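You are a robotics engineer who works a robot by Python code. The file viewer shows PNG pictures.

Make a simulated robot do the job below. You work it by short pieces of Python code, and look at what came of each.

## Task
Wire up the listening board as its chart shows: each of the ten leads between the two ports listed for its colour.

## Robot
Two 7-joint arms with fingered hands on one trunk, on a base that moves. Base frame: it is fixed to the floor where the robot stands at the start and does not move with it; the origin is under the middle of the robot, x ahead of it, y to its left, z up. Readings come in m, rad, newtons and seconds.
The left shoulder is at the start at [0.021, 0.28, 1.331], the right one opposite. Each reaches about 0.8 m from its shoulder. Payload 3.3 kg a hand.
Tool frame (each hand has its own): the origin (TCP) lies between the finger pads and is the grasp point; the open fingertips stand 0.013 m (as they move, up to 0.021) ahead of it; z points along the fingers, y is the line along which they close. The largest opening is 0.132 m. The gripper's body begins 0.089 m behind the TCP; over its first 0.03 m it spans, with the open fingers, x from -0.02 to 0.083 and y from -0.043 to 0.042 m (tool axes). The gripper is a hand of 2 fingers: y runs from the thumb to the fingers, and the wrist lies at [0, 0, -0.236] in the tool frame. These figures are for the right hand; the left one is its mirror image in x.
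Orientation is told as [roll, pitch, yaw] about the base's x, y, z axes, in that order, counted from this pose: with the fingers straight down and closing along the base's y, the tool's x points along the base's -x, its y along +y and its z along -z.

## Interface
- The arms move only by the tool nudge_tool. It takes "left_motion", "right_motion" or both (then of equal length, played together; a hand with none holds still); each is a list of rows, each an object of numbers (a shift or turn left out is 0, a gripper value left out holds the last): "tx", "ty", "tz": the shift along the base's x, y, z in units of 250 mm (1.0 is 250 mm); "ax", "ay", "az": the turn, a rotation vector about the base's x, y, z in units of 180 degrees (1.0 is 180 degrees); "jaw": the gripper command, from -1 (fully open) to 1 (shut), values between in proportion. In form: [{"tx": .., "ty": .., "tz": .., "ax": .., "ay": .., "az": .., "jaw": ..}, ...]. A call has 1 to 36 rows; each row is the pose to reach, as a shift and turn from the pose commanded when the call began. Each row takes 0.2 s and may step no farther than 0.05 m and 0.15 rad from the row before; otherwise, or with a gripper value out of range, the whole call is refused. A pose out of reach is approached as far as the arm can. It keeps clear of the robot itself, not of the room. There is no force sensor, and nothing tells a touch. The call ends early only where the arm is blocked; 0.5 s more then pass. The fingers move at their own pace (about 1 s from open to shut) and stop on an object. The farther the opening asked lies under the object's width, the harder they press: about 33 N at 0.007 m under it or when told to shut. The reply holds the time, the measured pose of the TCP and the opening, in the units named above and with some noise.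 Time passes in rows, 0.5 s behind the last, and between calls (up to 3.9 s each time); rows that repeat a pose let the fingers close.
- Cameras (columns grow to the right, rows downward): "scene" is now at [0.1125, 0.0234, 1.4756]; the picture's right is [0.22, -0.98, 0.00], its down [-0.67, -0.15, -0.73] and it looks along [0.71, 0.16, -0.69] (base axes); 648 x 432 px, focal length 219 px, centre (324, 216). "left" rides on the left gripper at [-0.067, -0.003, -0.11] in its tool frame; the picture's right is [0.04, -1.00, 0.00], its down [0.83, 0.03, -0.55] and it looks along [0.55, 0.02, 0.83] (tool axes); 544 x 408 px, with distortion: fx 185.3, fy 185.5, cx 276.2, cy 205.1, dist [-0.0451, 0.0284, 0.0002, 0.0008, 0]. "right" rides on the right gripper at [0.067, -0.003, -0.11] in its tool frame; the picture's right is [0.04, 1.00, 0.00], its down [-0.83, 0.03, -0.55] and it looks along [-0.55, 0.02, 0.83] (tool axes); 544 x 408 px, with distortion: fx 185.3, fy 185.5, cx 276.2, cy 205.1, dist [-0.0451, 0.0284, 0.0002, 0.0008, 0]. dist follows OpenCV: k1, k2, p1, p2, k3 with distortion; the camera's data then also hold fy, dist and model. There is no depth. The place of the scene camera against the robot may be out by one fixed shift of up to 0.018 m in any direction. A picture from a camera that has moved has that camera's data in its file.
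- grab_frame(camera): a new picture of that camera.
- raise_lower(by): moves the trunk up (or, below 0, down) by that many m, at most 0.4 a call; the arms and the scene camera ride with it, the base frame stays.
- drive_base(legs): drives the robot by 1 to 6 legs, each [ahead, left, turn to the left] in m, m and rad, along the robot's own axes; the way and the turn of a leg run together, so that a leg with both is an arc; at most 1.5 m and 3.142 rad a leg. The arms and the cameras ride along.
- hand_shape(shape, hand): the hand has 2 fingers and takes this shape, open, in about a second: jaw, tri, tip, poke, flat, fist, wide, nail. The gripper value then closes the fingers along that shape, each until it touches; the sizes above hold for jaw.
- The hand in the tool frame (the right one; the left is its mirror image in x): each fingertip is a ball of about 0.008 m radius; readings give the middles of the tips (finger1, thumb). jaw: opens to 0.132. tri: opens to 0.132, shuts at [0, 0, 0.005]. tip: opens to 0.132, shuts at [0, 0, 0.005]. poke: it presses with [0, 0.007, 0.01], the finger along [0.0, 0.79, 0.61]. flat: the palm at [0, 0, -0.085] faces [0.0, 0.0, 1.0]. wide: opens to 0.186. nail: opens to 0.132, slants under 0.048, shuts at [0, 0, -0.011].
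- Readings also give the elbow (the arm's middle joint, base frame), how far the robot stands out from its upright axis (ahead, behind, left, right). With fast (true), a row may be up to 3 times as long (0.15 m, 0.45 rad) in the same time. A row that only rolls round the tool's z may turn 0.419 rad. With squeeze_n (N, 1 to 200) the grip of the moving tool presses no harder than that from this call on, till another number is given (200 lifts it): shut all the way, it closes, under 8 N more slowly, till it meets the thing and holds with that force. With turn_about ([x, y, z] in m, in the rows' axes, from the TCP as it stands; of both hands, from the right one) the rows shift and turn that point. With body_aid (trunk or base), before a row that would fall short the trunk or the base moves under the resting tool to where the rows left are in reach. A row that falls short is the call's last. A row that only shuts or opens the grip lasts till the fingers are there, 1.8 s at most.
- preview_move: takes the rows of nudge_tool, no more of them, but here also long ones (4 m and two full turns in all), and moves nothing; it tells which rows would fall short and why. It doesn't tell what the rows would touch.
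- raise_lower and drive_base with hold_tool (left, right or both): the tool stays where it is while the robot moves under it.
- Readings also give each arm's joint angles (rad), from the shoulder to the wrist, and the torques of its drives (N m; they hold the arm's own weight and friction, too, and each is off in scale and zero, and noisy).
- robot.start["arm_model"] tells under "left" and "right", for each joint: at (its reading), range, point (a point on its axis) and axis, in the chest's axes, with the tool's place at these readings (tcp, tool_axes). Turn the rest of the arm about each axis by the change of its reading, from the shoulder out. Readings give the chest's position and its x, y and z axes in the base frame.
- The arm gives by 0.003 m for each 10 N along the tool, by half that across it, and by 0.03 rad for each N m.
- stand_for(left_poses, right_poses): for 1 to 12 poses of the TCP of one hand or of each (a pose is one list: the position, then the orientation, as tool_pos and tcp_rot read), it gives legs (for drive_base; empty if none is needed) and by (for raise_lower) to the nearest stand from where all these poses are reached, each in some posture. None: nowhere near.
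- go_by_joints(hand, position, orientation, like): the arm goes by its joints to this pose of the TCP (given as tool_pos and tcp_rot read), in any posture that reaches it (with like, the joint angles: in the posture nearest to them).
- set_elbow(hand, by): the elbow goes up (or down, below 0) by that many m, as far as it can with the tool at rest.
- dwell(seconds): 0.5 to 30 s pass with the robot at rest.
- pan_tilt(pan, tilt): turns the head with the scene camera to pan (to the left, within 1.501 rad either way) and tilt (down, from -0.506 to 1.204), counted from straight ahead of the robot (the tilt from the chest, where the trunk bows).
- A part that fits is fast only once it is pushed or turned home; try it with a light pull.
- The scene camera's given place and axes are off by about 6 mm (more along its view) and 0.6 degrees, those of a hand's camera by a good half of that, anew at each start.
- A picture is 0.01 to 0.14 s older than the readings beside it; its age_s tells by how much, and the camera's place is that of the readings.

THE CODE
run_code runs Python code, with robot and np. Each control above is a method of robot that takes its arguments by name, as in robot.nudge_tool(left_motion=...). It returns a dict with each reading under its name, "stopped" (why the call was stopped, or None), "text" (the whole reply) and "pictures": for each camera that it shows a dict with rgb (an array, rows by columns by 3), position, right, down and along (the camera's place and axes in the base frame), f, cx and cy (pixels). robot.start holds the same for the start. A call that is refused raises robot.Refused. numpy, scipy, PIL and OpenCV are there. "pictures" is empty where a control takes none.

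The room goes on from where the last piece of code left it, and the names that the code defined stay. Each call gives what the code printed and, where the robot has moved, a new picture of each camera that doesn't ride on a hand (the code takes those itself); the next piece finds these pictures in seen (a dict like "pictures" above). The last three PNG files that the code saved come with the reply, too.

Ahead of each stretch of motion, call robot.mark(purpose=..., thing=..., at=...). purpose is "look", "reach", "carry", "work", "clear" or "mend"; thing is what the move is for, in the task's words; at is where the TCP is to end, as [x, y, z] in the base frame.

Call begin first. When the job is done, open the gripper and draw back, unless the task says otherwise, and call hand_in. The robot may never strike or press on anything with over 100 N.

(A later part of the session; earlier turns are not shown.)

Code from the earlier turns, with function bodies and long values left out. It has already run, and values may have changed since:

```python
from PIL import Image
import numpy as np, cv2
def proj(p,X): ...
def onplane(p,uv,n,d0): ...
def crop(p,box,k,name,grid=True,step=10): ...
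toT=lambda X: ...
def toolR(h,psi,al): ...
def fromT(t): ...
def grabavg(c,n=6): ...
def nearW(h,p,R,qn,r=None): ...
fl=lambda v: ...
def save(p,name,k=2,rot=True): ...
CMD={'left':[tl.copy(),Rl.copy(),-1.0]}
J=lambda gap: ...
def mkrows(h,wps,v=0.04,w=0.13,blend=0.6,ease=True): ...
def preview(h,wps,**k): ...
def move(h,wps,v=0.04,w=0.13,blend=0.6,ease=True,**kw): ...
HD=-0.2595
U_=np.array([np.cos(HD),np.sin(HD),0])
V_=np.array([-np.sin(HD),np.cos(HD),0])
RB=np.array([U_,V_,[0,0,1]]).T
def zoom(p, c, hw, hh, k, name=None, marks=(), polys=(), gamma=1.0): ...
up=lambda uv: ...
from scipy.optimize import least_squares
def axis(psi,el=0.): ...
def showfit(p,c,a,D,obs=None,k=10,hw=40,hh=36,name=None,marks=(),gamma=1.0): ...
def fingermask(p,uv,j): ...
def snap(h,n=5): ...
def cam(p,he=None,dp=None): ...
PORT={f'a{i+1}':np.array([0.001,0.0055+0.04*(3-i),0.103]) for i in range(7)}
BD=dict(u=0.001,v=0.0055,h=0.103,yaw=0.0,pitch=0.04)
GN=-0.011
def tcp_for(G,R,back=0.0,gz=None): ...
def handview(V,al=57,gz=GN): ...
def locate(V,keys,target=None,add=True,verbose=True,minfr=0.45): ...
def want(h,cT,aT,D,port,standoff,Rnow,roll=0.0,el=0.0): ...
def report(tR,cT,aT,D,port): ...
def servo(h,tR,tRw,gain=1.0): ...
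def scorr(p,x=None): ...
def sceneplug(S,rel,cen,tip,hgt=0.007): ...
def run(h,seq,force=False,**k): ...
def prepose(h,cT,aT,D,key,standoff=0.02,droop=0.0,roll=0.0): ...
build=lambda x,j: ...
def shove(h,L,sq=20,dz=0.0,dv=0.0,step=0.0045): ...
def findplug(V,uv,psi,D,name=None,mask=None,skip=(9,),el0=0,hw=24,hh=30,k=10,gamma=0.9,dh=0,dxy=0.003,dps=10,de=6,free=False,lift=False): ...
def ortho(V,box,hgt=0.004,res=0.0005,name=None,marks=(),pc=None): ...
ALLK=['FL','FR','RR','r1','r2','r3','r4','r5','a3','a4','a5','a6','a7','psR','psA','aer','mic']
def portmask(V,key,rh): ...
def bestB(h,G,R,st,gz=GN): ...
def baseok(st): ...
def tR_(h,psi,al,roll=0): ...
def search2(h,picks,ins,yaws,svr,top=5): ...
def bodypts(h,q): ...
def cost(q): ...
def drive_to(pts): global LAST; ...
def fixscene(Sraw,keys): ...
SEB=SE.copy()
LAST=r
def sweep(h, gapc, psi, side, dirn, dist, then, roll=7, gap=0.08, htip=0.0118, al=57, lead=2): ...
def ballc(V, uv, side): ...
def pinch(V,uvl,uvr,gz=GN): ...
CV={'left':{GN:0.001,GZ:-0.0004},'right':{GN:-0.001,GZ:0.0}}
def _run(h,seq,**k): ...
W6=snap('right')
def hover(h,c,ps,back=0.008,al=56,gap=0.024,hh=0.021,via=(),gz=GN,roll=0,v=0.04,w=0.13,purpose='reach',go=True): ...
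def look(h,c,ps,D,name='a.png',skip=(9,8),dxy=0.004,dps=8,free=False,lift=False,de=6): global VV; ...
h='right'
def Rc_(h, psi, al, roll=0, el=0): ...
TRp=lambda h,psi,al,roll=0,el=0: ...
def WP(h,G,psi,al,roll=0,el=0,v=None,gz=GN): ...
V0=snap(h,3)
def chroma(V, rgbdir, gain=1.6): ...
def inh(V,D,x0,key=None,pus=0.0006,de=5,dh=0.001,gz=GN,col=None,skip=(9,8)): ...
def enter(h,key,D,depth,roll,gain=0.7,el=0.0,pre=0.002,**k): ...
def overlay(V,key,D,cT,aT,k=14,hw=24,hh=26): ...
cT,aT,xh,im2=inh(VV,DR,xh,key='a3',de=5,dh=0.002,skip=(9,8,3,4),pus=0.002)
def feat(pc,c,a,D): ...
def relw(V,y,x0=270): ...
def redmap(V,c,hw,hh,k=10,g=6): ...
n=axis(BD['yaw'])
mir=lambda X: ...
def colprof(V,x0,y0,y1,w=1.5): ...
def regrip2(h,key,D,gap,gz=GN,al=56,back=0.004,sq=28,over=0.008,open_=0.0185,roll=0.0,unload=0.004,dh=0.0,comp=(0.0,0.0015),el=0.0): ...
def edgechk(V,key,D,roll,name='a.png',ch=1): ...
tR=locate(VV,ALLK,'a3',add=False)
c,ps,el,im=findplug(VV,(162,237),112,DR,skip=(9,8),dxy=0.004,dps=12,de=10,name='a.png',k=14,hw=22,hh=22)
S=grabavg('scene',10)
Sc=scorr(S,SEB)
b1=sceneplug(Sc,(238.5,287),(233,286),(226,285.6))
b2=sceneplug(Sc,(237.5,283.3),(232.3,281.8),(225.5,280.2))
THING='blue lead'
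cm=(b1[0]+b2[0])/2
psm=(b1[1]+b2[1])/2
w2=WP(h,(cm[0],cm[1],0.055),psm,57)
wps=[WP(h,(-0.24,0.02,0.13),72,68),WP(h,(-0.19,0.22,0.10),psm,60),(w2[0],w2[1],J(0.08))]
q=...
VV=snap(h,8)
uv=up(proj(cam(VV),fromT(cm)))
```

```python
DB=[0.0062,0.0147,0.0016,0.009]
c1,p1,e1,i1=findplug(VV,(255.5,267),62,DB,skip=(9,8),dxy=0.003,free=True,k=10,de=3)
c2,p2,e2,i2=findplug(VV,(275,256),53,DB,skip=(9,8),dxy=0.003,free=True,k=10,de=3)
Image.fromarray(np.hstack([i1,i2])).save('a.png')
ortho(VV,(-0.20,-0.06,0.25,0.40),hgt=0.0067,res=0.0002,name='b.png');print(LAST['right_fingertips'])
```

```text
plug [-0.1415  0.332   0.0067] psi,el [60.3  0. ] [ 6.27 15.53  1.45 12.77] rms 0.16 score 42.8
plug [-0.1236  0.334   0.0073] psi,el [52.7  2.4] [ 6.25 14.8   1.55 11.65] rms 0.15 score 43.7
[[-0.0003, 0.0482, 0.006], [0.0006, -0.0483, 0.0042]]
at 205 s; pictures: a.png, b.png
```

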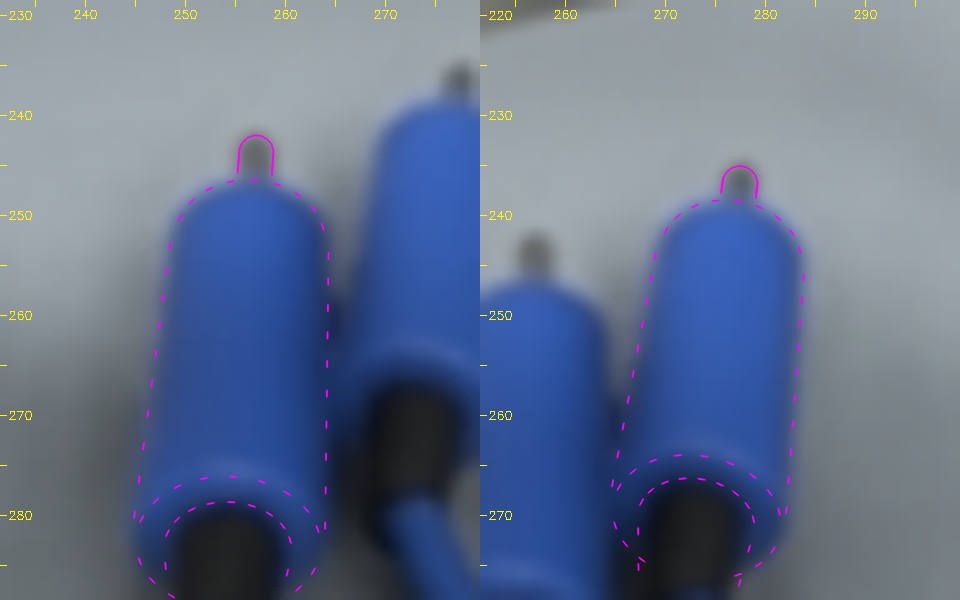

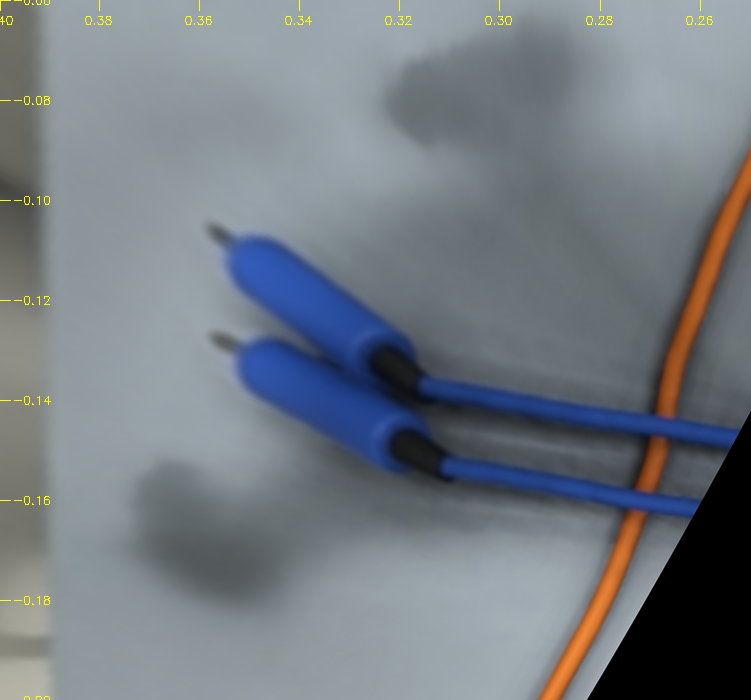

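```python
DB=[0.00625,0.0151,0.00155,0.012]
t,R=VV['tool'];pc=cam(VV)
for uv in((335.5,218.7),(204.5,213.5)):
    X=onplane(pc,up(uv),R[:,2],R[:,2]@(t+0.005*R[:,2]));print((R.T@(X-t)*1e3).round(1))
def stroke(h,c,psi,pts,tipT,R,j,step=0.006):
    # pts: (along, right, height) of the ball's middle in the plug's frame
    a=np.array([np.cos(np.radians(psi)),np.sin(np.radians(psi))]);rt=np.array([a[1],-a[0]])
    return [(fromT([*(c[:2]+x*a+y*rt),z])-R@tipT,R,j) for x,y,z in pts]
Rs=TRp(h,p1,57,6);tipT=np.array([0,-0.049,0.005]);j=CMD[h][2]
wp=stroke(h,c1,p1,[(-0.034,0.0118,0.026)],tipT,Rs,j)
seq=mkrows(h,wp,v=0.025,ease=False)+stroke(h,c1,p1,[(-0.034,0.0118,0.018),(-0.034,0.0118,0.013),(-0.033,0.0115,0.011),(-0.027,0.0095,0.011),(-0.021,0.0075,0.011),(-0.014,0.0055,0.011),(-0.007,0.004,0.011),(-0.001,0.003,0.011)],tipT,Rs,j)
robot.mark(purpose='work',thing=THING,at=fl(seq[-1][0]))
r=run(h,seq);print(r[h+'_joint torques'])
VV=snap(h);save(VV,'b.png',2)
ortho(VV,(-0.21,-0.07,0.25,0.40),hgt=0.0067,res=0.00025,name='a.png');
```

```text
[  2.  -47.2   5. ]
[ 1.7 46.9  5. ]
t=207.4 rows=11 T=[-0.1843  0.3529  0.0206] err(mm)=[-1.6  1.7  0.3] rot=[-0.004 -0.003  0.   ] gap=0.0812 q=[0.78, 0.735, -1.15, 1.463, -0.651, -0.459, -0.12]
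[15.13, 5.48, 4.93, 2.69, 0.68, 0.26, -0.14]
at 208 s; pictures: scene, b.png, a.png
```

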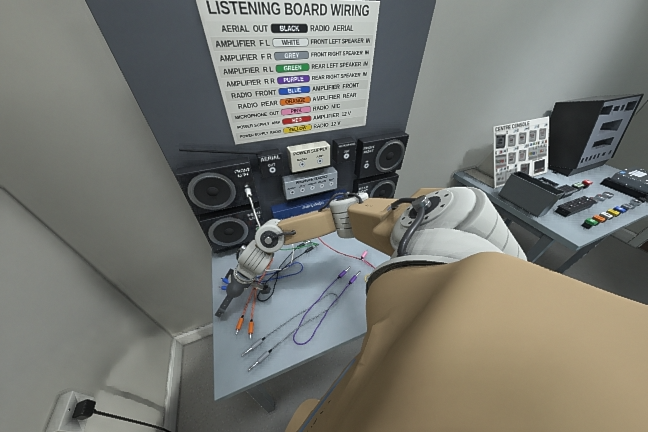

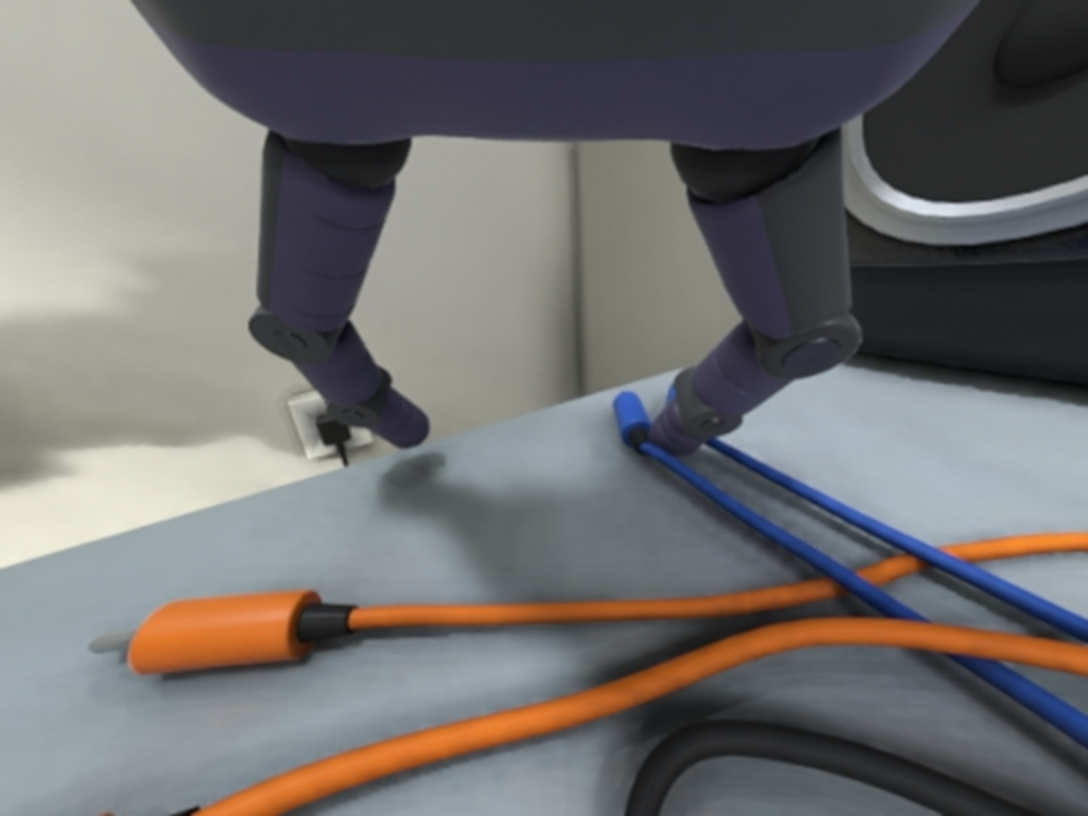

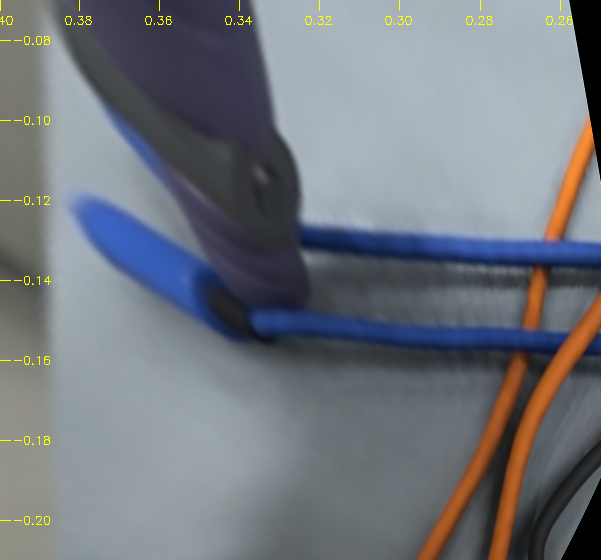

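```python
q=np.array(LAST['right_joint angles'])
for G,psi,al in [((-0.166,0.346,0.009),15,56),((-0.166,0.346,0.009),15,64),((-0.166,0.346,0.009),30,56)]:
    p,R,_=WP(h,G,psi,al);o=nearW(h,p,R,q);print(G,psi,al,None if o is None else (o[0].round(2),round(o[1],2),o[2].round(2)))
b0=toT(CMD[h][0]+Rs@tipT);print(b0)
at=lambda u,v,z:(fromT([u,v,z])-Rs@tipT,Rs,j)
seq=[at(b0[0]-0.004,b0[1]-0.002,0.011),at(b0[0]-0.010,b0[1]-0.003,0.011),at(b0[0]-0.017,b0[1]-0.003,0.011),at(b0[0]-0.024,b0[1]-0.003,0.011),at(b0[0]-0.030,b0[1]-0.003,0.011),at(b0[0]-0.034,b0[1]-0.003,0.011),at(b0[0]-0.031,b0[1]-0.005,0.018),at(b0[0]-0.029,b0[1]-0.005,0.028)]
keep=CMD[h];CMD[h]=[seq[-1][0],Rs,j];w2=WP(h,(-0.166,0.345,0.042),28,57)
seq+=mkrows(h,[(w2[0],w2[1],J(0.024))],v=0.02,ease=False);CMD[h]=keep
robot.mark(purpose='work',thing=THING,at=fl(seq[5][0]))
r=run(h,seq)
VV=snap(h);save(VV,'b.png',2)
ortho(VV,(-0.22,-0.07,0.25,0.40),hgt=0.0067,res=0.00025,name='a.png');
```

```text
(-0.166, 0.346, 0.009) 15 56 (array([ 0.68,  0.42, -1.02,  1.3 , -0.49, -1.16,  0.25]), np.float64(0.82), array([-0.32,  0.06,  0.28]))
(-0.166, 0.346, 0.009) 15 64 (array([ 0.72,  0.36, -0.85,  1.18, -0.79, -1.12,  0.33]), np.float64(0.68), array([-0.32,  0.08,  0.28]))
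(-0.166, 0.346, 0.009) 30 56 (array([ 0.71,  0.54, -1.1 ,  1.38, -0.51, -0.96,  0.13]), np.float64(0.94), array([-0.31,  0.04,  0.29]))
[-0.1394  0.3297  0.011 ]
t=210.6 rows=13 T=[-0.1611  0.3474  0.0323] err(mm)=[-0.4 -0.4 -0.5] rot=[ 0.001  0.003 -0.001] gap=0.0287 q=[0.775, 0.562, -1.065, 1.48, -0.799, -1.031, 0.393]
at 211 s; pictures: scene, b.png, a.png
```

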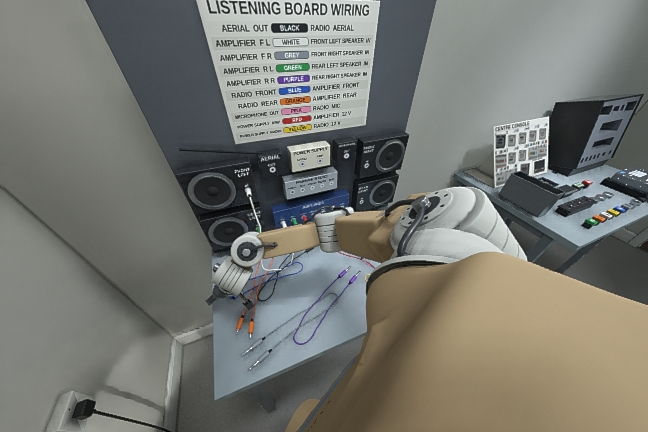

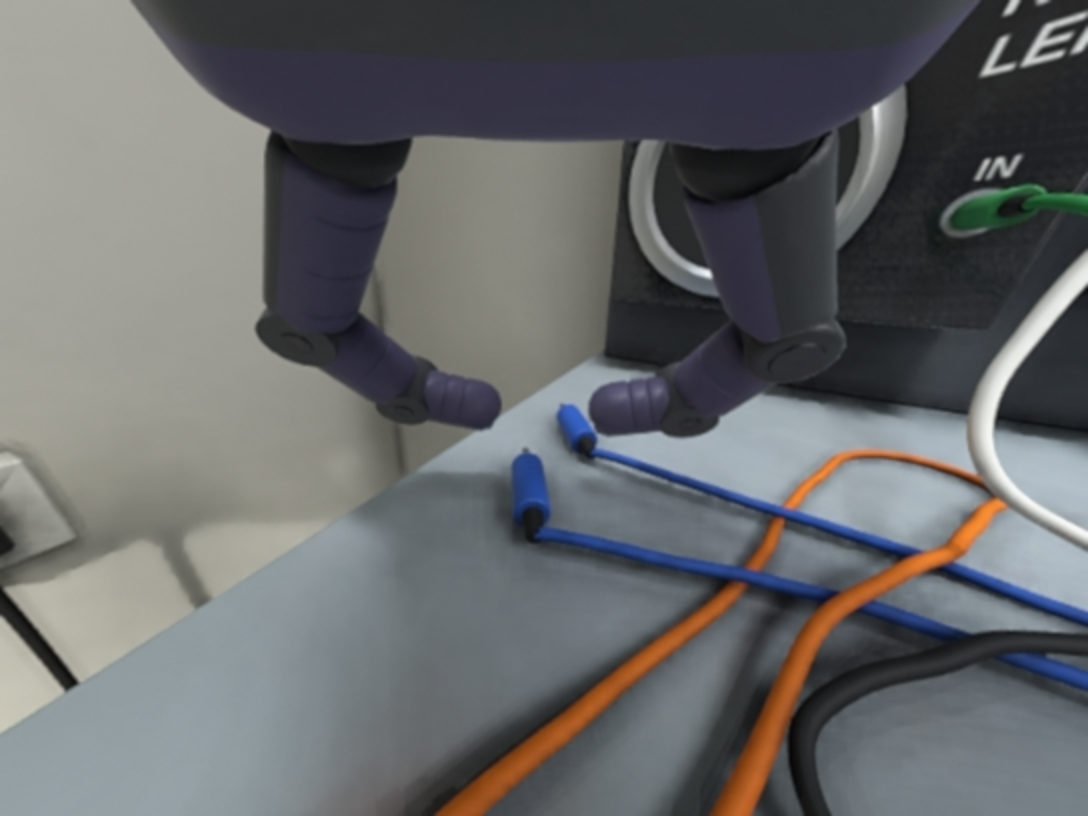

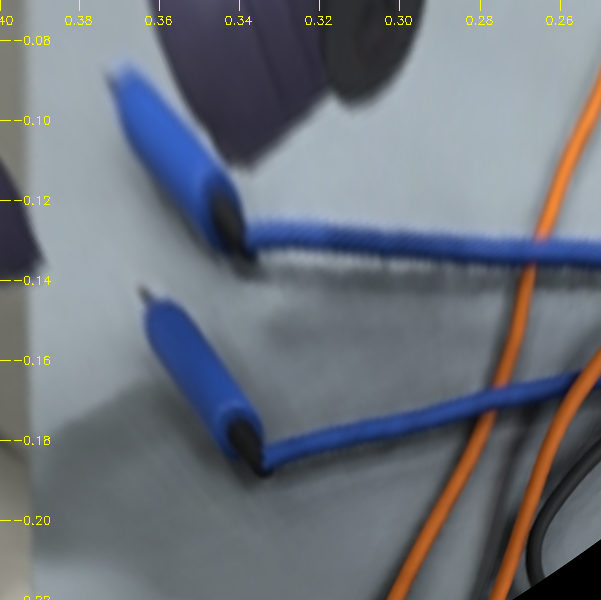

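```python
c,ps,el,im=findplug(VV,(265.5,246),32,DB,skip=(9,8),dxy=0.003,k=10,de=3,name='a.png',mask=fingermask)
cB2,psB2,_,_=findplug(VV,(288,215),32,DB,skip=(9,8),dxy=0.003,k=10,de=3,mask=fingermask)
def ikpath(h,wps,q=None):
    q=np.array(LAST[h+'_joint angles']) if q is None else q
    for w in wps:
        o=nearW(h,w[0],w[1],q)
        if o is None:print('unreachable',toT(w[0]).round(3));continue
        q=o[0];print(toT(w[0]).round(3),o[0].round(2),'margin',round(o[1],2),'elbow',o[2].round(2))
via=[WP(h,(-0.19,0.27,0.07),15,56,v=0.03),WP(h,(-0.19,0.12,0.10),-5,54,4,v=0.03),WP(h,(-0.155,-0.02,0.125),-6,52,16,v=0.025),WP(h,(-0.09,-0.018,0.118),0,54,24,v=0.02)]
ikpath(h,via)
```

```text
plug [-0.1669  0.348   0.007 ] psi,el [34.5  1.1] [] rms 0.16 score 51.3
plug [-0.1134  0.3538  0.007 ] psi,el [40.5  1. ] [] rms 0.19 score 49.0
[-0.184  0.272  0.061] [ 0.35  0.48 -0.45  1.8  -1.03 -1.44  0.38] margin 0.44 elbow [-0.36 -0.    0.25]
[-0.184  0.12   0.091] [-0.14  0.33  0.24  2.19 -0.98 -1.55  0.13] margin 0.32 elbow [-0.47 -0.07  0.21]
[-0.148 -0.018  0.117] [-0.57  0.54  0.81  2.17 -1.05 -0.82  0.26] margin 0.34 elbow [-0.51 -0.18  0.28]
[-0.084 -0.014  0.11 ] [-0.44  0.7   0.79  1.79 -1.02 -0.49  0.12] margin 0.45 elbow [-0.45 -0.18  0.29]
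at 211 s; pictures: a.png
```

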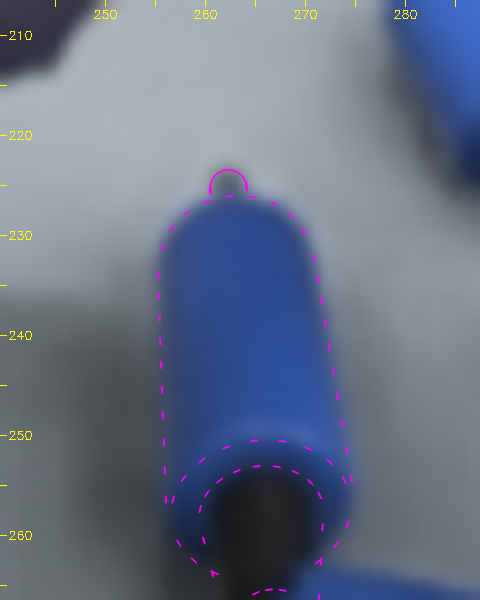

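```python
def pick(h,c,ps,D,al=56,roll=0,back=0.008,sq=7,hG=0.009,gap=0.024,gain=0.6,side=0.0,gz=GN):
    global cT,aT,xh,V0,IM0
    R=TRp(h,ps,al,roll);a=RB.T@axis(np.radians(ps));l=np.array([-a[1],a[0],0]);G=np.array(c,float)-back*a-(CV[h][gz]-side)*l;G[2]=hG
    err=VV['tool'][0]-CMD[h][0];err[2]=0;pg=tcp_for(G,R,gz=gz)-gain*err;j=J(gap);z=np.array([0,0,1.])
    seq=mkrows(h,[(pg+0.012*z,R,j,0.015)],ease=False)+[(pg+0.006*z,R,j),(pg+0.002*z,R,j),(pg,R,j),(pg,R,1.0),(pg,R,1.0)]
    robot.mark(purpose='reach',thing=THING,at=fl(pg))
    r=run(h,seq,squeeze_n=sq);print(r[h+'_joint torques'])
    V0=snap(h,3);cT,aT,xh,IM0=inh(V0,D,[back,CV[h][gz],-0.003,0,np.radians(56-al-1)],pus=0.0008,de=3,dh=0.002,gz=gz)
    return r
def carry(h,via,key,D,roll,standoff=0.016,droop=-2,lift=0.02,sq=None):
    global VV,tR,cT,aT,xh
    pw,Rw=prepose(h,cT,aT,D,key,standoff,droop=droop,roll=np.radians(roll))
    robot.mark(purpose='carry',thing=THING,at=fl(pw))
    p,R,_=CMD[h];kw={} if sq is None else dict(squeeze_n=sq)
    r=move(h,[(p+[0,0,lift],R,None,0.012)]+list(via)+[(pw,Rw,None,0.015)],**kw)
    VV=snap(h);tR=locate(VV,ALLK,key)
    cT,aT,xh,im1=inh(VV,D,xh,key=key,de=6,dh=0.0015);report(tR,cT,aT,D,PORT[key]);print('actual-cmd',(RB.T@(tR[0]-CMD[h][0])*1e3).round(2))
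    Image.fromarray(np.hstack([IM0,im1])).save('a.png');save(VV,'b.png',2);return r
via=[WP(h,(-0.185,0.27,0.07),28,56,v=0.03),WP(h,(-0.18,0.12,0.10),22,54,6,v=0.03),WP(h,(-0.15,-0.02,0.125),10,52,17,v=0.025),WP(h,(-0.09,-0.018,0.118),2,54,24,v=0.02)]
ikpath(h,via)
pv=preview(h,via+[WP(h,(-0.052,0.004,0.106),0,56,25)]);print(pv['text'][:300]);assert 'every row' in pv['text']
r=pick(h,c,ps,DB)
assert abs(xh[2]+0.003)<0.002 and r[h+'_finger_gap']>0.007
r=carry(h,via,'a4',DB,25)
```

```text
[-0.18   0.273  0.061] [ 0.69  0.8  -1.02  1.83 -0.98 -1.07  0.62] margin 0.49 elbow [-0.29 -0.03  0.32]
[-0.174  0.123  0.091] [ 0.44  1.43 -1.11  2.18 -0.35 -0.83  0.49] margin 0.33 elbow [-0.31 -0.17  0.43]
[-0.144 -0.016  0.117] [ 0.37  1.82 -1.51  2.07  0.32 -0.36  0.53] margin 0.44 elbow [-0.35 -0.21  0.53]
[-0.084 -0.014  0.11 ] [ 0.45  1.72 -1.41  1.84  0.15 -0.23  0.77] margin 0.67 elbow [-0.34 -0.2   0.5 ]
every row is in reach
right fingertips at the last pose, as now bent (base frame): [[0.883, 0.168, 0.853], [0.873, 0.13, 0.835]]
t=212.8 rows=7 T=[-0.1671  0.3492  0.0005] err(mm)=[1.3 1.1 0.6] rot=[-0.     0.003 -0.005] gap=0.0112 q=[0.771, 0.592, -1.227, 1.431, -0.541, -0.901, 0.208]
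[13.89, 3.75, 3.56, 2.25, 0.33, 0.06, -0.16]
in hand: c(mm) [ 7.97 -0.16 -4.18] yaw,el [2.56 1.27] rms 0.09 score 26.6
t=218.1 rows=24 T=[-0.0474  0.0056  0.0984] err(mm)=[-2.2 -0.4 -0. ] rot=[ 0.005 -0.003 -0.002] gap=0.008 q=[0.258, 1.614, -1.038, 1.693, -0.077, -0.183, 0.866]
  r1 fr=1.00 d=[1.53 1.9 ];  a4 fr=0.82 d=[0.93 0.88];  a5 fr=1.00 d=[0.76 0.97];
in hand: c(mm) [ 7.98 -0.26 -5.22] yaw,el [1.18 5.81] rms 0.09 score 22.1
tip-port mm (u,v,h) [-17.08  -3.04   0.75] yaw,el [-4.18  5.28] tilt 49.8
actual-cmd [-0.93 -1.21 -0.74]
at 218 s; pictures: scene, a.png, b.png
```

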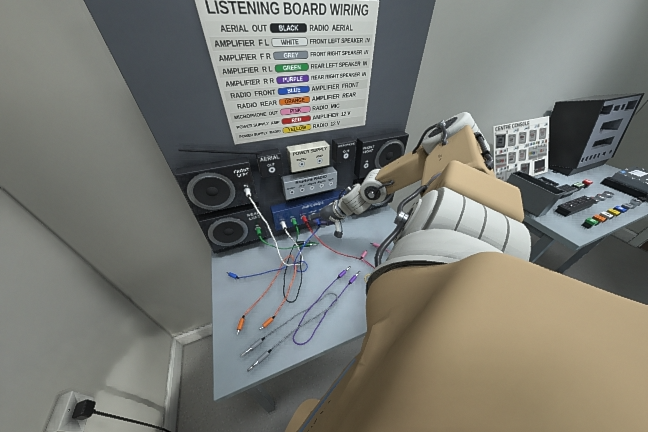

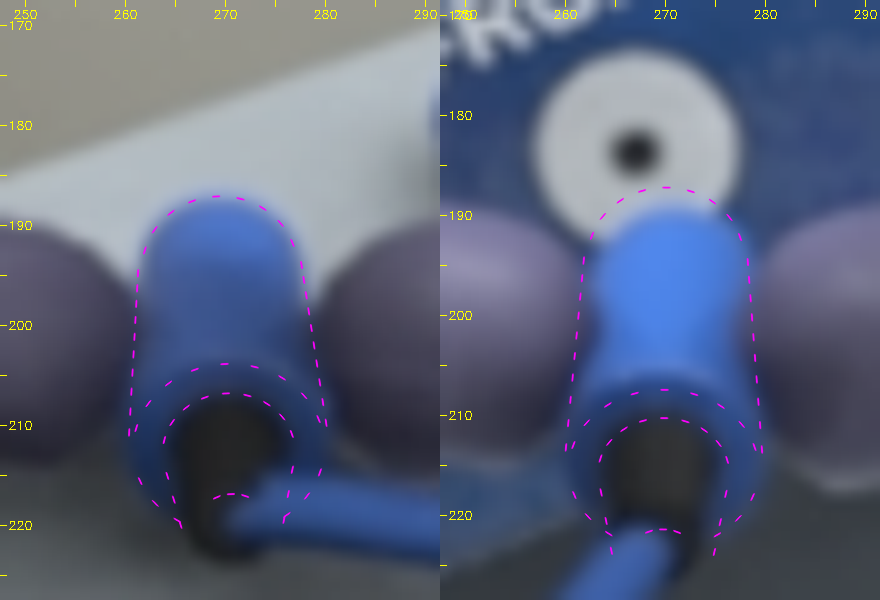

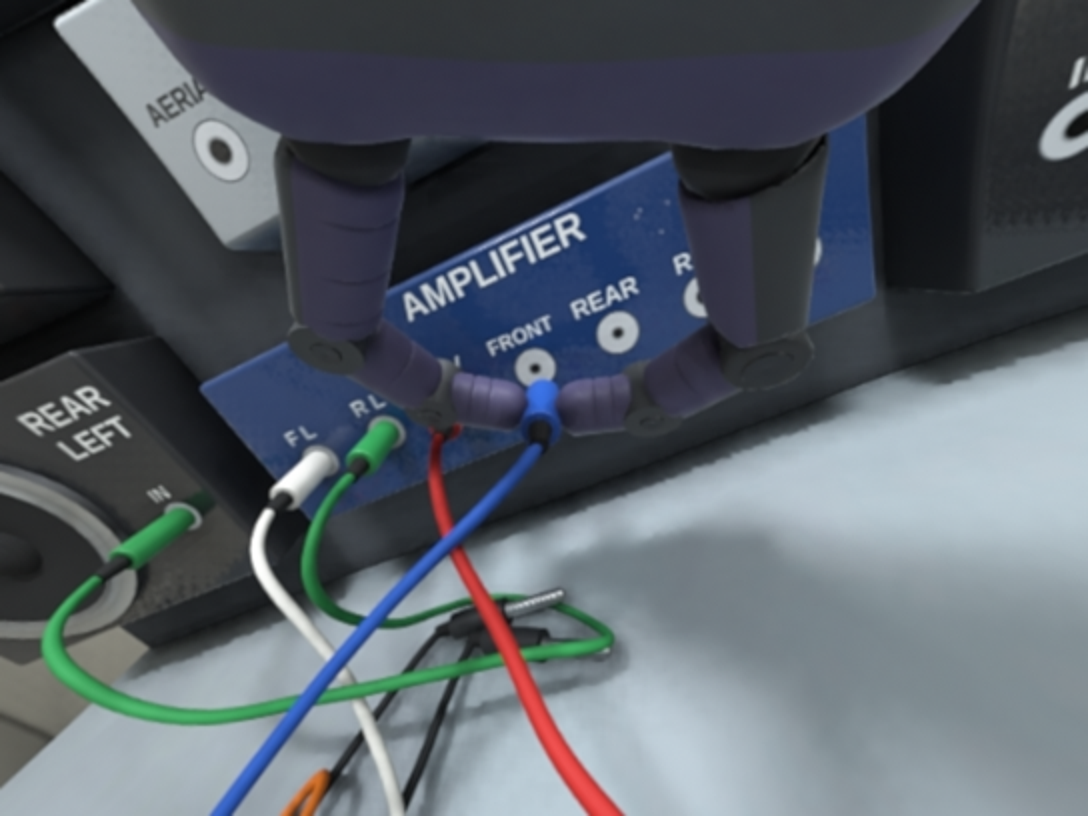

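```python
def portmask(V,key,rh):
    pc=cam(V);th=np.linspace(0,2*np.pi,120);e=np.c_[0*th,np.cos(th),np.sin(th)]@RB.T;P=fromT(PORT[key]);c0=proj(pc,P)
    ring=proj(pc,P+0.009*e);ring=ring[ring[:,1]>c0[1]+2]     # raw picture is upside down: this is the ring's upper part
    pts=np.r_[proj(pc,P+rh*e),ring]
    m=np.full((408*4,544*4),255,np.uint8);q=np.round(pts*4).astype(int);q=q[(q[:,0]>=0)&(q[:,0]<2176)&(q[:,1]>=0)&(q[:,1]<1632)];m[q[:,1],q[:,0]]=0
    dt=cv2.distanceTransform(m,cv2.DIST_L2,3)/4
    def f(p,uv,j):
        q=np.clip(np.round(uv*4).astype(int),0,[2175,1631]);return fingermask(p,uv,j)*np.clip((dt[q[:,1],q[:,0]]-0.9)/0.6,0,1)
    return f
def manual(V,D,front,rear,cu,gz=GN):
    pc,t,Rn=handview(V,gz=gz)
    x=least_squares(lambda x:feat(pc,fromT([cu,x[0],x[1]]),axis(x[2],x[3]),D)[:4]-np.r_[front,rear],[0,-0.003,0,0],x_scale=[1e-3,1e-3,.02,.02]).x;x=np.r_[cu,x]
    print('manual c(mm)',(x[:3]*1e3).round(2),'yaw,el',np.degrees(x[3:]).round(2))
    return Rn.T@(fromT(x[:3])-t),Rn.T@axis(x[3],x[4]),x,showfit(pc,fromT(x[:3]),axis(x[3],x[4]),D,k=10,hw=22,hh=30,gamma=0.8)
_,_,xm,imm=manual(VV,DB,(271,189.4),(269.3,206.7),0.008)
cT,aT,xh,im1=inh(VV,DB,xh,key='a4',de=4,dh=0.0015,skip=(9,8,7,3,4));report(tR,cT,aT,DB,PORT['a4'])
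Image.fromarray(np.hstack([imm,im1,zoom(VV,(270,200),22,30,10,gamma=0.7)])).save('a.png')
```

```text
manual c(mm) [ 8.    0.07 -6.  ] yaw,el [-0.97  1.53]
in hand: c(mm) [ 7.95 -0.66 -5.74] yaw,el [-1.02  1.3 ] rms 0.12 score 23.7
tip-port mm (u,v,h) [-17.01  -3.22  -2.26] yaw,el [-4.24  0.26] tilt 49.8
at 218 s; pictures: a.png
```

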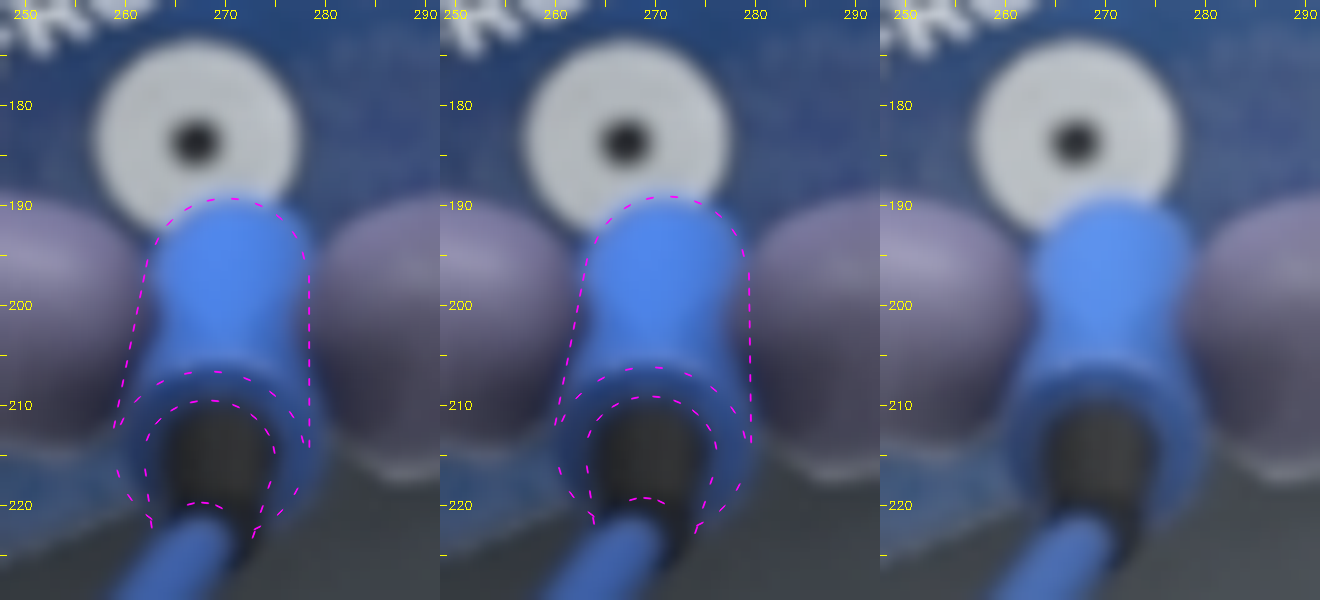

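```python
SK=(9,8,7,3,4)
def near(h,key,D,roll,standoff=0.0025,gain=0.6,skip=SK,el=0.0,**k):
    global VV,tR,cT,aT,xh
    robot.mark(purpose='carry',thing=THING,at=fl(fromT(PORT[key])-0.028*U_))
    pw,Rw=servo(h,tR,want(h,cT,aT,D,PORT[key],standoff,tR[1],np.radians(roll),np.radians(el)),gain)
    r=move(h,[(pw,Rw,None)],v=0.008,w=0.06,ease=False,**k);return see(h,key,D,skip)
def see(h,key,D,skip=SK,pus=0.0005,de=3,dh=0.001,add=False,fresh=True):
    global VV,tR,cT,aT,xh
    if fresh:VV=snap(h)
    tR=locate(VV,ALLK,key,add=add)
    cT,aT,xh,im=inh(VV,D,xh,key=key,de=de,dh=dh,skip=skip,pus=pus);report(tR,cT,aT,D,PORT[key]);print('actual-cmd',(RB.T@(tR[0]-CMD[h][0])*1e3).round(2))
    Image.fromarray(np.hstack([im,overlay(VV,key,D,cT,aT,k=10,hw=22,hh=30),zoom(VV,(271,199),22,30,10,gamma=0.7)])).save('a.png')
ALLK=[k for k in ALLK if k not in('a3',)]
near(h,'a4',DB,25)
```

```text
t=219.0 rows=2 T=[-0.0315  0.0059  0.1011] err(mm)=[-0.3 -0.6  0.6] rot=[-0.001  0.001 -0.002] gap=0.008 q=[0.288, 1.585, -1.0, 1.592, -0.147, -0.063, 0.787]
  r1 fr=1.00 d=[1.48 1.08];  a4 fr=0.60 d=[0.97 0.52];  a5 fr=0.82 d=[0.91 0.41];  a7 fr=1.00 d=[0.76 0.47];
in hand: c(mm) [ 8.07 -0.61 -5.84] yaw,el [-1.12  1.65] rms 0.09 score 20.6
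tip-port mm (u,v,h) [-1.83 -0.42  0.33] yaw,el [-0.22  0.27] tilt 50.2
actual-cmd [-0.01 -1.12 -0.18]
at 219 s; pictures: scene, a.png
```

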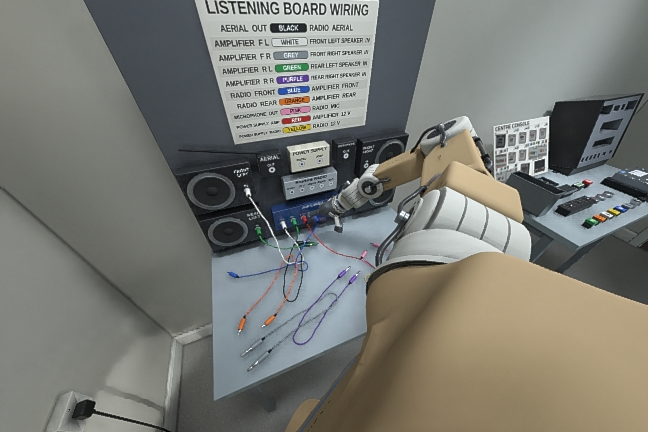

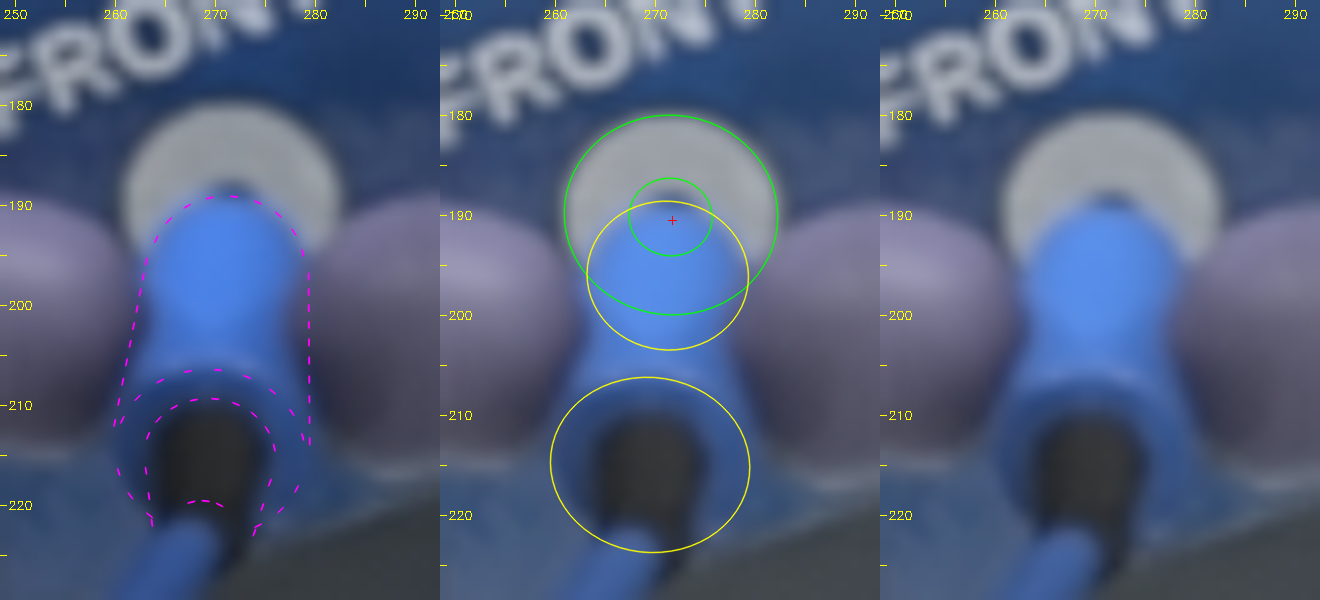

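```python
def enter2(h,key,D,depth,roll,free=0.004,F=4.0,gain=1.0,**k):
    # straight in from the measured pose; past the free part, allow for the arm's sideways give
    n=axis(BD['yaw']);t,R=tR;a=R@aT;tip=t+R@(cT+aT*(D[1]+D[3]));P=fromT(PORT[key]);s0=(P-tip)@n
    d=P-tip;d=gain*(d-(d@n)*n);p0,R0g,_=CMD[h]
    cp=F*(-0.0002*np.sin(np.radians(roll))/0.42*V_+np.array([0,0,0.00018]))
    ss=np.linspace(0,s0+depth,int(np.ceil((s0+depth)/0.0028))+1)[1:]
    seq=[(p0+d+0.0006*n,R0g,1.0)]+[(p0+d+s*n+cp*np.clip((s-s0-free)/max(depth-free,1e-4),0,1),R0g,1.0) for s in ss]
    robot.mark(purpose='work',thing=THING,at=fl(p0+(s0+D[3])*n))
    r=run(h,seq,**k);print(r[h+'_joint torques']);return r
print(LAST['right_joint torques'])
r=enter2(h,'a4',DB,0.008,25,gain=0.7)
see(h,'a4',DB,pus=0.001)
```

```text
[6.34, 18.81, 4.81, 0.51, 0.9, -0.08, -0.06]
t=221.0 rows=5 T=[-0.0212  0.0062  0.0994] err(mm)=[ 0.1  0.1 -1.6] rot=[-0.001  0.001 -0.003] gap=0.007 q=[0.307, 1.557, -0.979, 1.545, -0.185, -0.04, 0.768]
[6.97, 18.71, 5.0, -0.03, 0.86, -0.15, -0.11]
  r1 fr=1.00 d=[0.81 0.08];  a4 fr=0.50 d=[0.84 0.4 ];  a5 fr=0.65 d=[1.08 0.25];  a7 fr=1.00 d=[1.28 0.22];
in hand: c(mm) [ 7.81 -1.56 -7.48] yaw,el [-0.72  0.26] rms 0.08 score 11.9
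tip-port mm (u,v,h) [ 7.27  0.05 -2.87] yaw,el [ 0.64 -0.83] tilt 50.2
actual-cmd [-0.45 -0.47 -1.46]
at 221 s; pictures: scene, a.png
```

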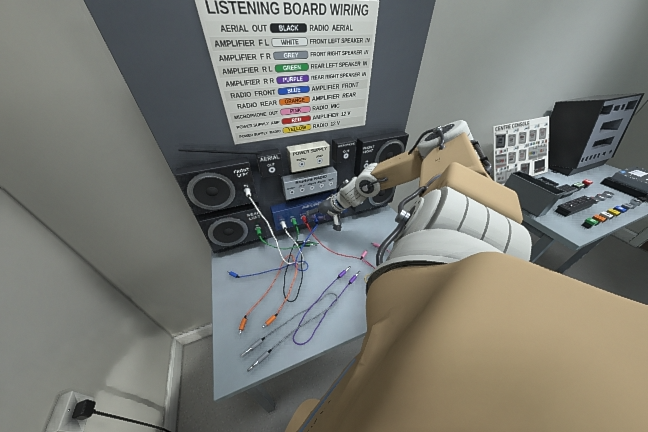

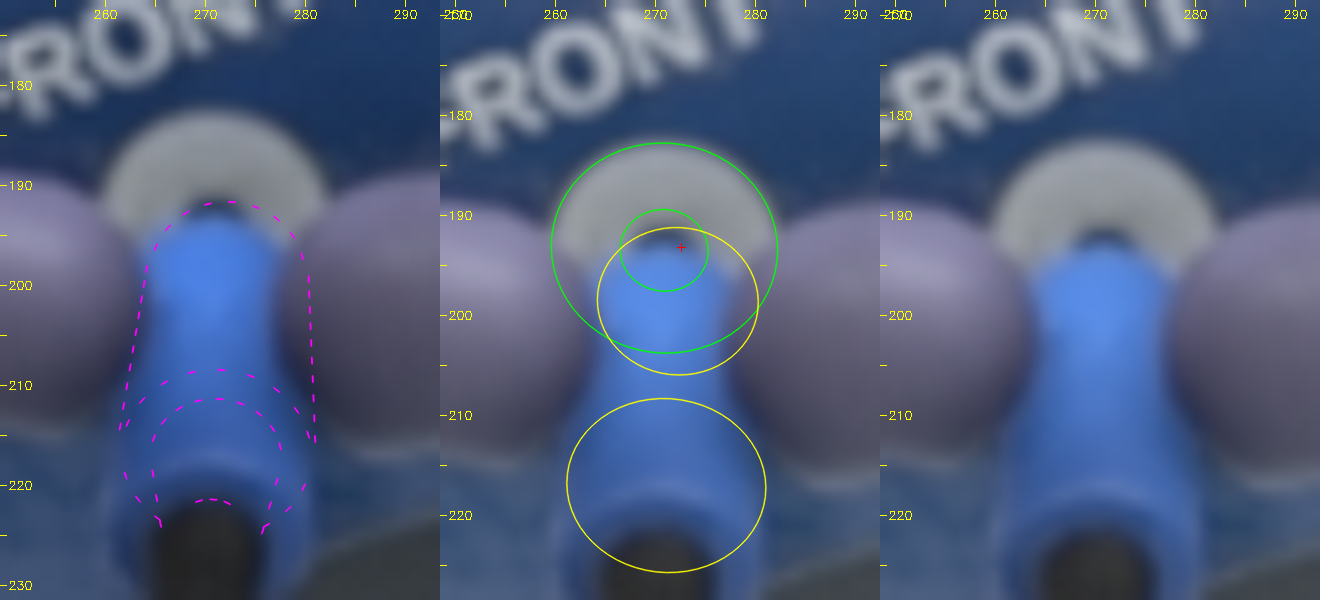

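```python
def feat2(pc,c,a,D):
    # topmost points in the picture of the front and rear rims, with the rims' middles sideways
    e1=np.cross(a,[0,0,1.]);e1/=np.linalg.norm(e1);e2=np.cross(a,e1);th=np.linspace(0,2*np.pi,240);E_=np.outer(np.cos(th),e1)+np.outer(np.sin(th),e2);o=[]
    for s in(1,-1):
        uv=up(proj(pc,c+s*(D[1]-0.0003)*a+(D[0]-0.0003)*E_));o+=[(uv[:,0].min()+uv[:,0].max())/2,uv[:,1].min()]
    return np.array(o)
def depthtab(V,key,D,obs,deps=(0,0.002,0.004,0.006,0.009,0.012)):
    pc=cam(V);P=fromT(PORT[key]);n=axis(BD['yaw']);t,R=tR;Rn=toolR(V['hand'],HD,np.radians(57));out={}
    for dep in deps:
        def g(x):
            a=axis(BD['yaw']+x[2],x[3]);return P+dep*n+x[0]*V_+[0,0,x[1]]-(D[1]+D[3])*a,a
        x=least_squares(lambda x:feat2(pc,*g(x),D)-obs,np.zeros(4),x_scale=[1e-3,1e-3,0.02,0.02],diff_step=None,jac='3-point').x;c,a=g(x)
        pin=t+R[:,2]*GN;w=c-pin;perp=w-(w@a)*a
        print(dep,'tip v,h',(x[:2]*1e3).round(1),'yaw,el',np.degrees(x[2:]).round(1),'centre ahead of pinch',round(w@a*1e3,1),'axis off pinch',round(np.linalg.norm(perp)*1e3,1));out[dep]=(R.T@(c-t),R.T@a)
    return out
o=depthtab(VV,'a4',DB,[271,192.8,270.3,219])
Image.fromarray(zoom(VV,(271,208),40,32,14,gamma=0.6)).save('a.png')
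```

```text
0 tip v,h [-1.   1.8] yaw,el [-2.6  9. ] centre ahead of pinch -0.6 axis off pinch 8.0
0.002 tip v,h [-0.7  1.2] yaw,el [-2.9  9.7] centre ahead of pinch 1.2 axis off pinch 9.3
0.004 tip v,h [-0.4  0.7] yaw,el [-3.2 10.4] centre ahead of pinch 2.9 axis off pinch 10.6
0.006 tip v,h [-0.1  0.2] yaw,el [-3.6 11.1] centre ahead of pinch 4.6 axis off pinch 12.0
0.009 tip v,h [ 0.3 -0.6] yaw,el [-4.1 12.1] centre ahead of pinch 7.1 axis off pinch 14.2
0.012 tip v,h [ 0.8 -1.4] yaw,el [-4.6 13.2] centre ahead of pinch 9.5 axis off pinch 16.5
at 221 s; pictures: a.png
```

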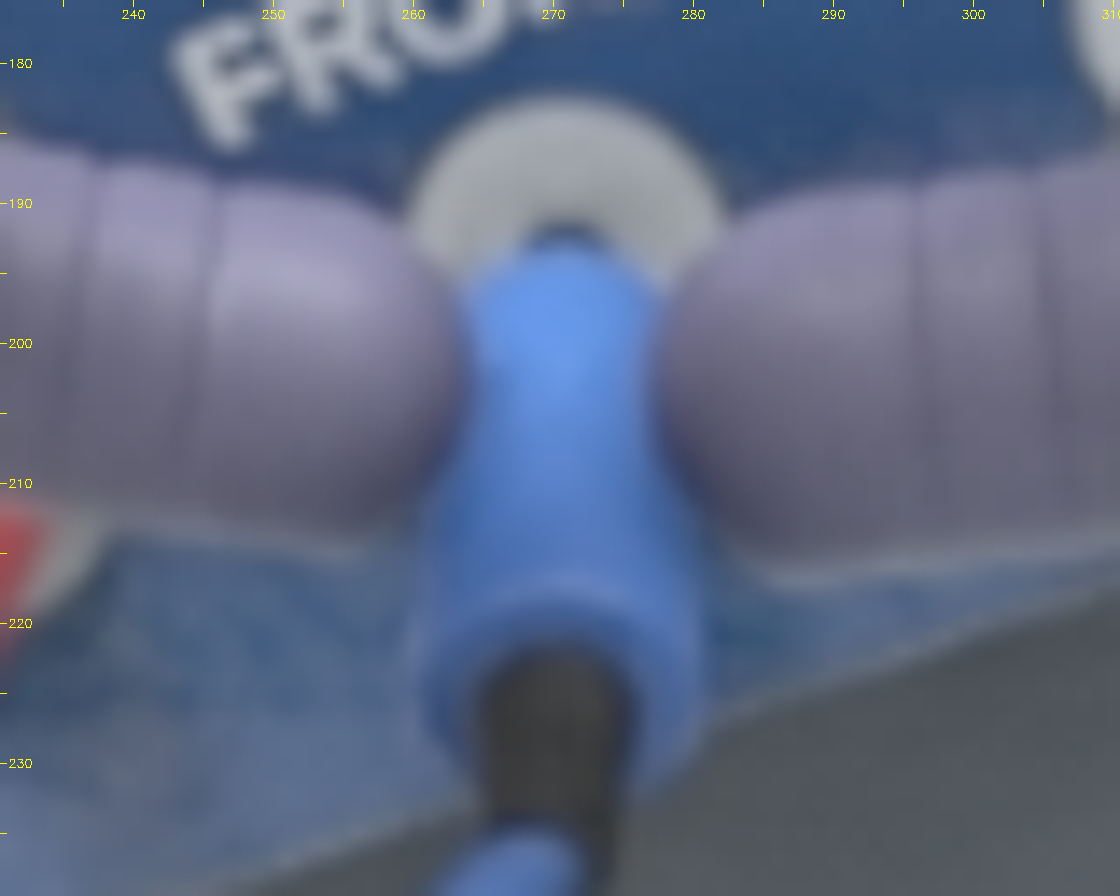

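```python
def level(h,dv,dh,du=0.001,**k):
    n=axis(BD['yaw']);p0,R0g,_=CMD[h];d=du*n+dv*V_+np.array([0,0,dh])
    m=max(2,int(np.ceil(np.linalg.norm(d)/0.002)))
    r=run(h,[(p0+s*d,R0g,1.0) for s in np.linspace(0,1,m+1)[1:]],**k);print(r[h+'_joint torques']);return r
def raw(key,name='a.png',prev=None,k=12):
    global VV,tR
    VV=snap(h);tR=locate(VV,ALLK,key,add=False);print('actual-cmd',(RB.T@(tR[0]-CMD[h][0])*1e3).round(2),'port px',up(proj(cam(VV),fromT(PORT[key]))).round(1))
    ims=[zoom(v,(271,207),24,32,k,gamma=0.65) for v in([prev] if prev else [])+[VV]];Image.fromarray(np.hstack(ims)).save(name)
Vp=VV
r=level(h,-0.0015,0.0048,squeeze_n=12)
raw('a4',prev=Vp)
```

```text
t=222.1 rows=3 T=[-0.0212  0.005   0.1056] err(mm)=[-0.9  0.4 -0.2] rot=[-0.002  0.002 -0.004] gap=0.0066 q=[0.309, 1.574, -0.976, 1.555, -0.19, -0.035, 0.777]
[7.94, 17.93, 5.62, -0.12, 0.91, 0.03, -0.17]
  r1 fr=1.00 d=[0.85 0.05];  a4 fr=0.28 d=[0.66 0.05];  a7 fr=1.00 d=[0.76 0.05];
actual-cmd [-0.58 -0.8  -0.48] port px [271.6 201. ]
at 222 s; pictures: scene, a.png
```

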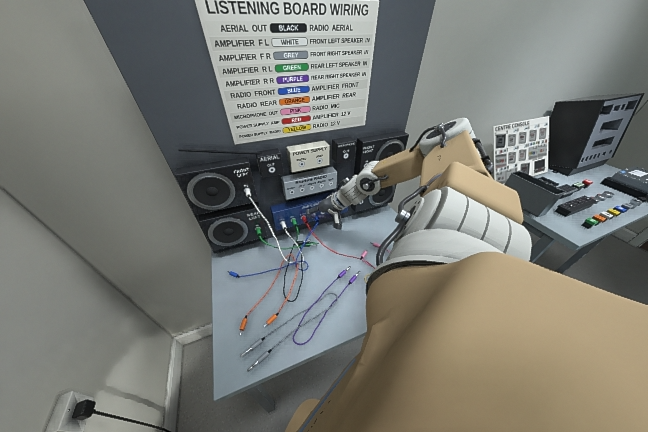

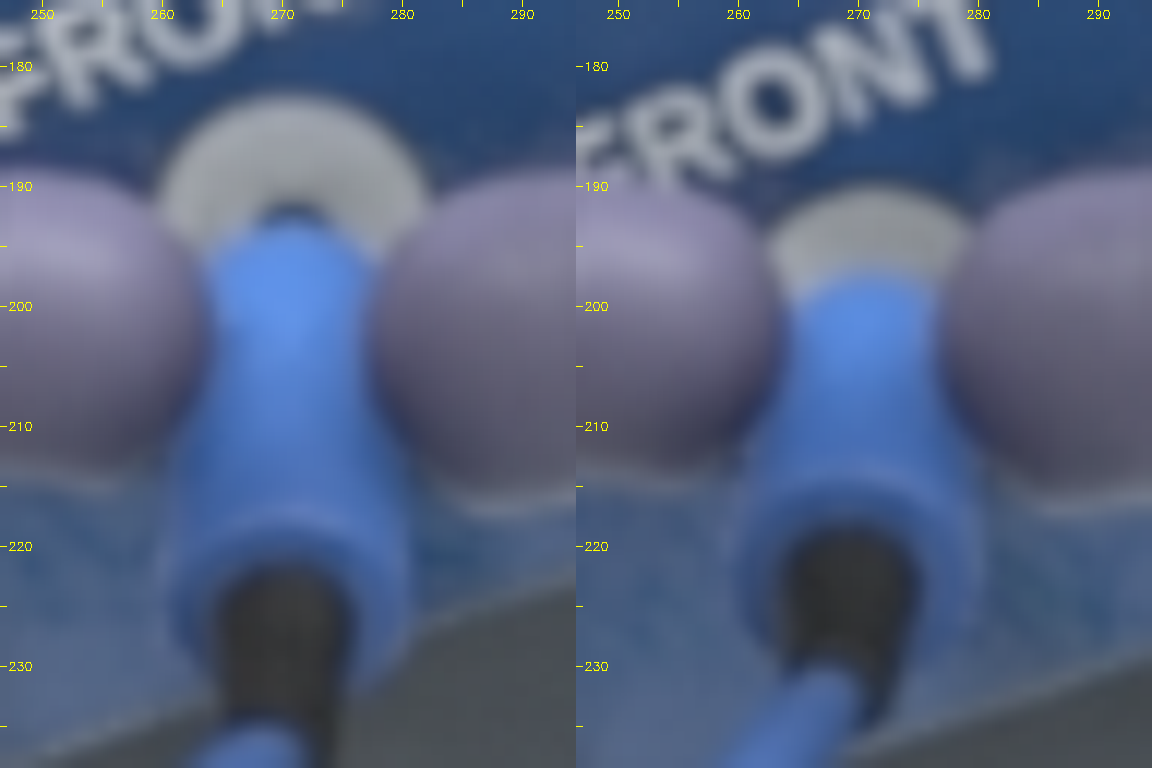

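```python
o=depthtab(VV,'a4',DB,[271,197,269.4,214.7],(0.002,0.004,0.006))
aw=RB.T@tR[1]@o[0.004][1];yaw=np.arctan2(aw[1],aw[0])-BD['yaw'];elv=np.arcsin(aw[2])
dv=0.022*yaw-0.0013;dz=0.022*elv+0.0013;print(dv,dz);assert abs(dv)<0.004 and abs(dz)<0.004
Vp=VV;robot.mark(purpose='work',thing=THING,at=fl(CMD[h][0]+0.008*n))
r=shove(h,0.0105,sq=20,dz=dz,dv=dv,step=0.003)
raw('a4',prev=Vp)
```

```text
0.002 tip v,h [-0.4  1.2] yaw,el [ 1.  -2.2] centre ahead of pinch 2.0 axis off pinch 9.1
0.004 tip v,h [-0.   0.6] yaw,el [ 0.8 -1.8] centre ahead of pinch 3.9 axis off pinch 10.0
0.006 tip v,h [ 0.3 -0.1] yaw,el [ 0.6 -1.4] centre ahead of pinch 5.9 axis off pinch 10.9
-0.0009895075612944859 0.0006211376541134654
t=223.5 rows=5 T=[-0.0127  0.0049  0.1049] err(mm)=[-2.9  1.2 -1.5] rot=[ 0.001  0.006 -0.   ] gap=0.0063 q=[0.33, 1.546, -0.955, 1.504, -0.236, -0.009, 0.756]
[11.57, 20.69, 8.08, -1.88, 2.08, -1.34, -0.18]
  r1 fr=1.00 d=[ 0.24 -0.19];  a4 fr=0.28 d=[0.37 0.36];  a7 fr=1.00 d=[1.26 0.45];
actual-cmd [-4.22  0.07 -1.82] port px [270.8 203.8]
at 224 s; pictures: scene, a.png
```

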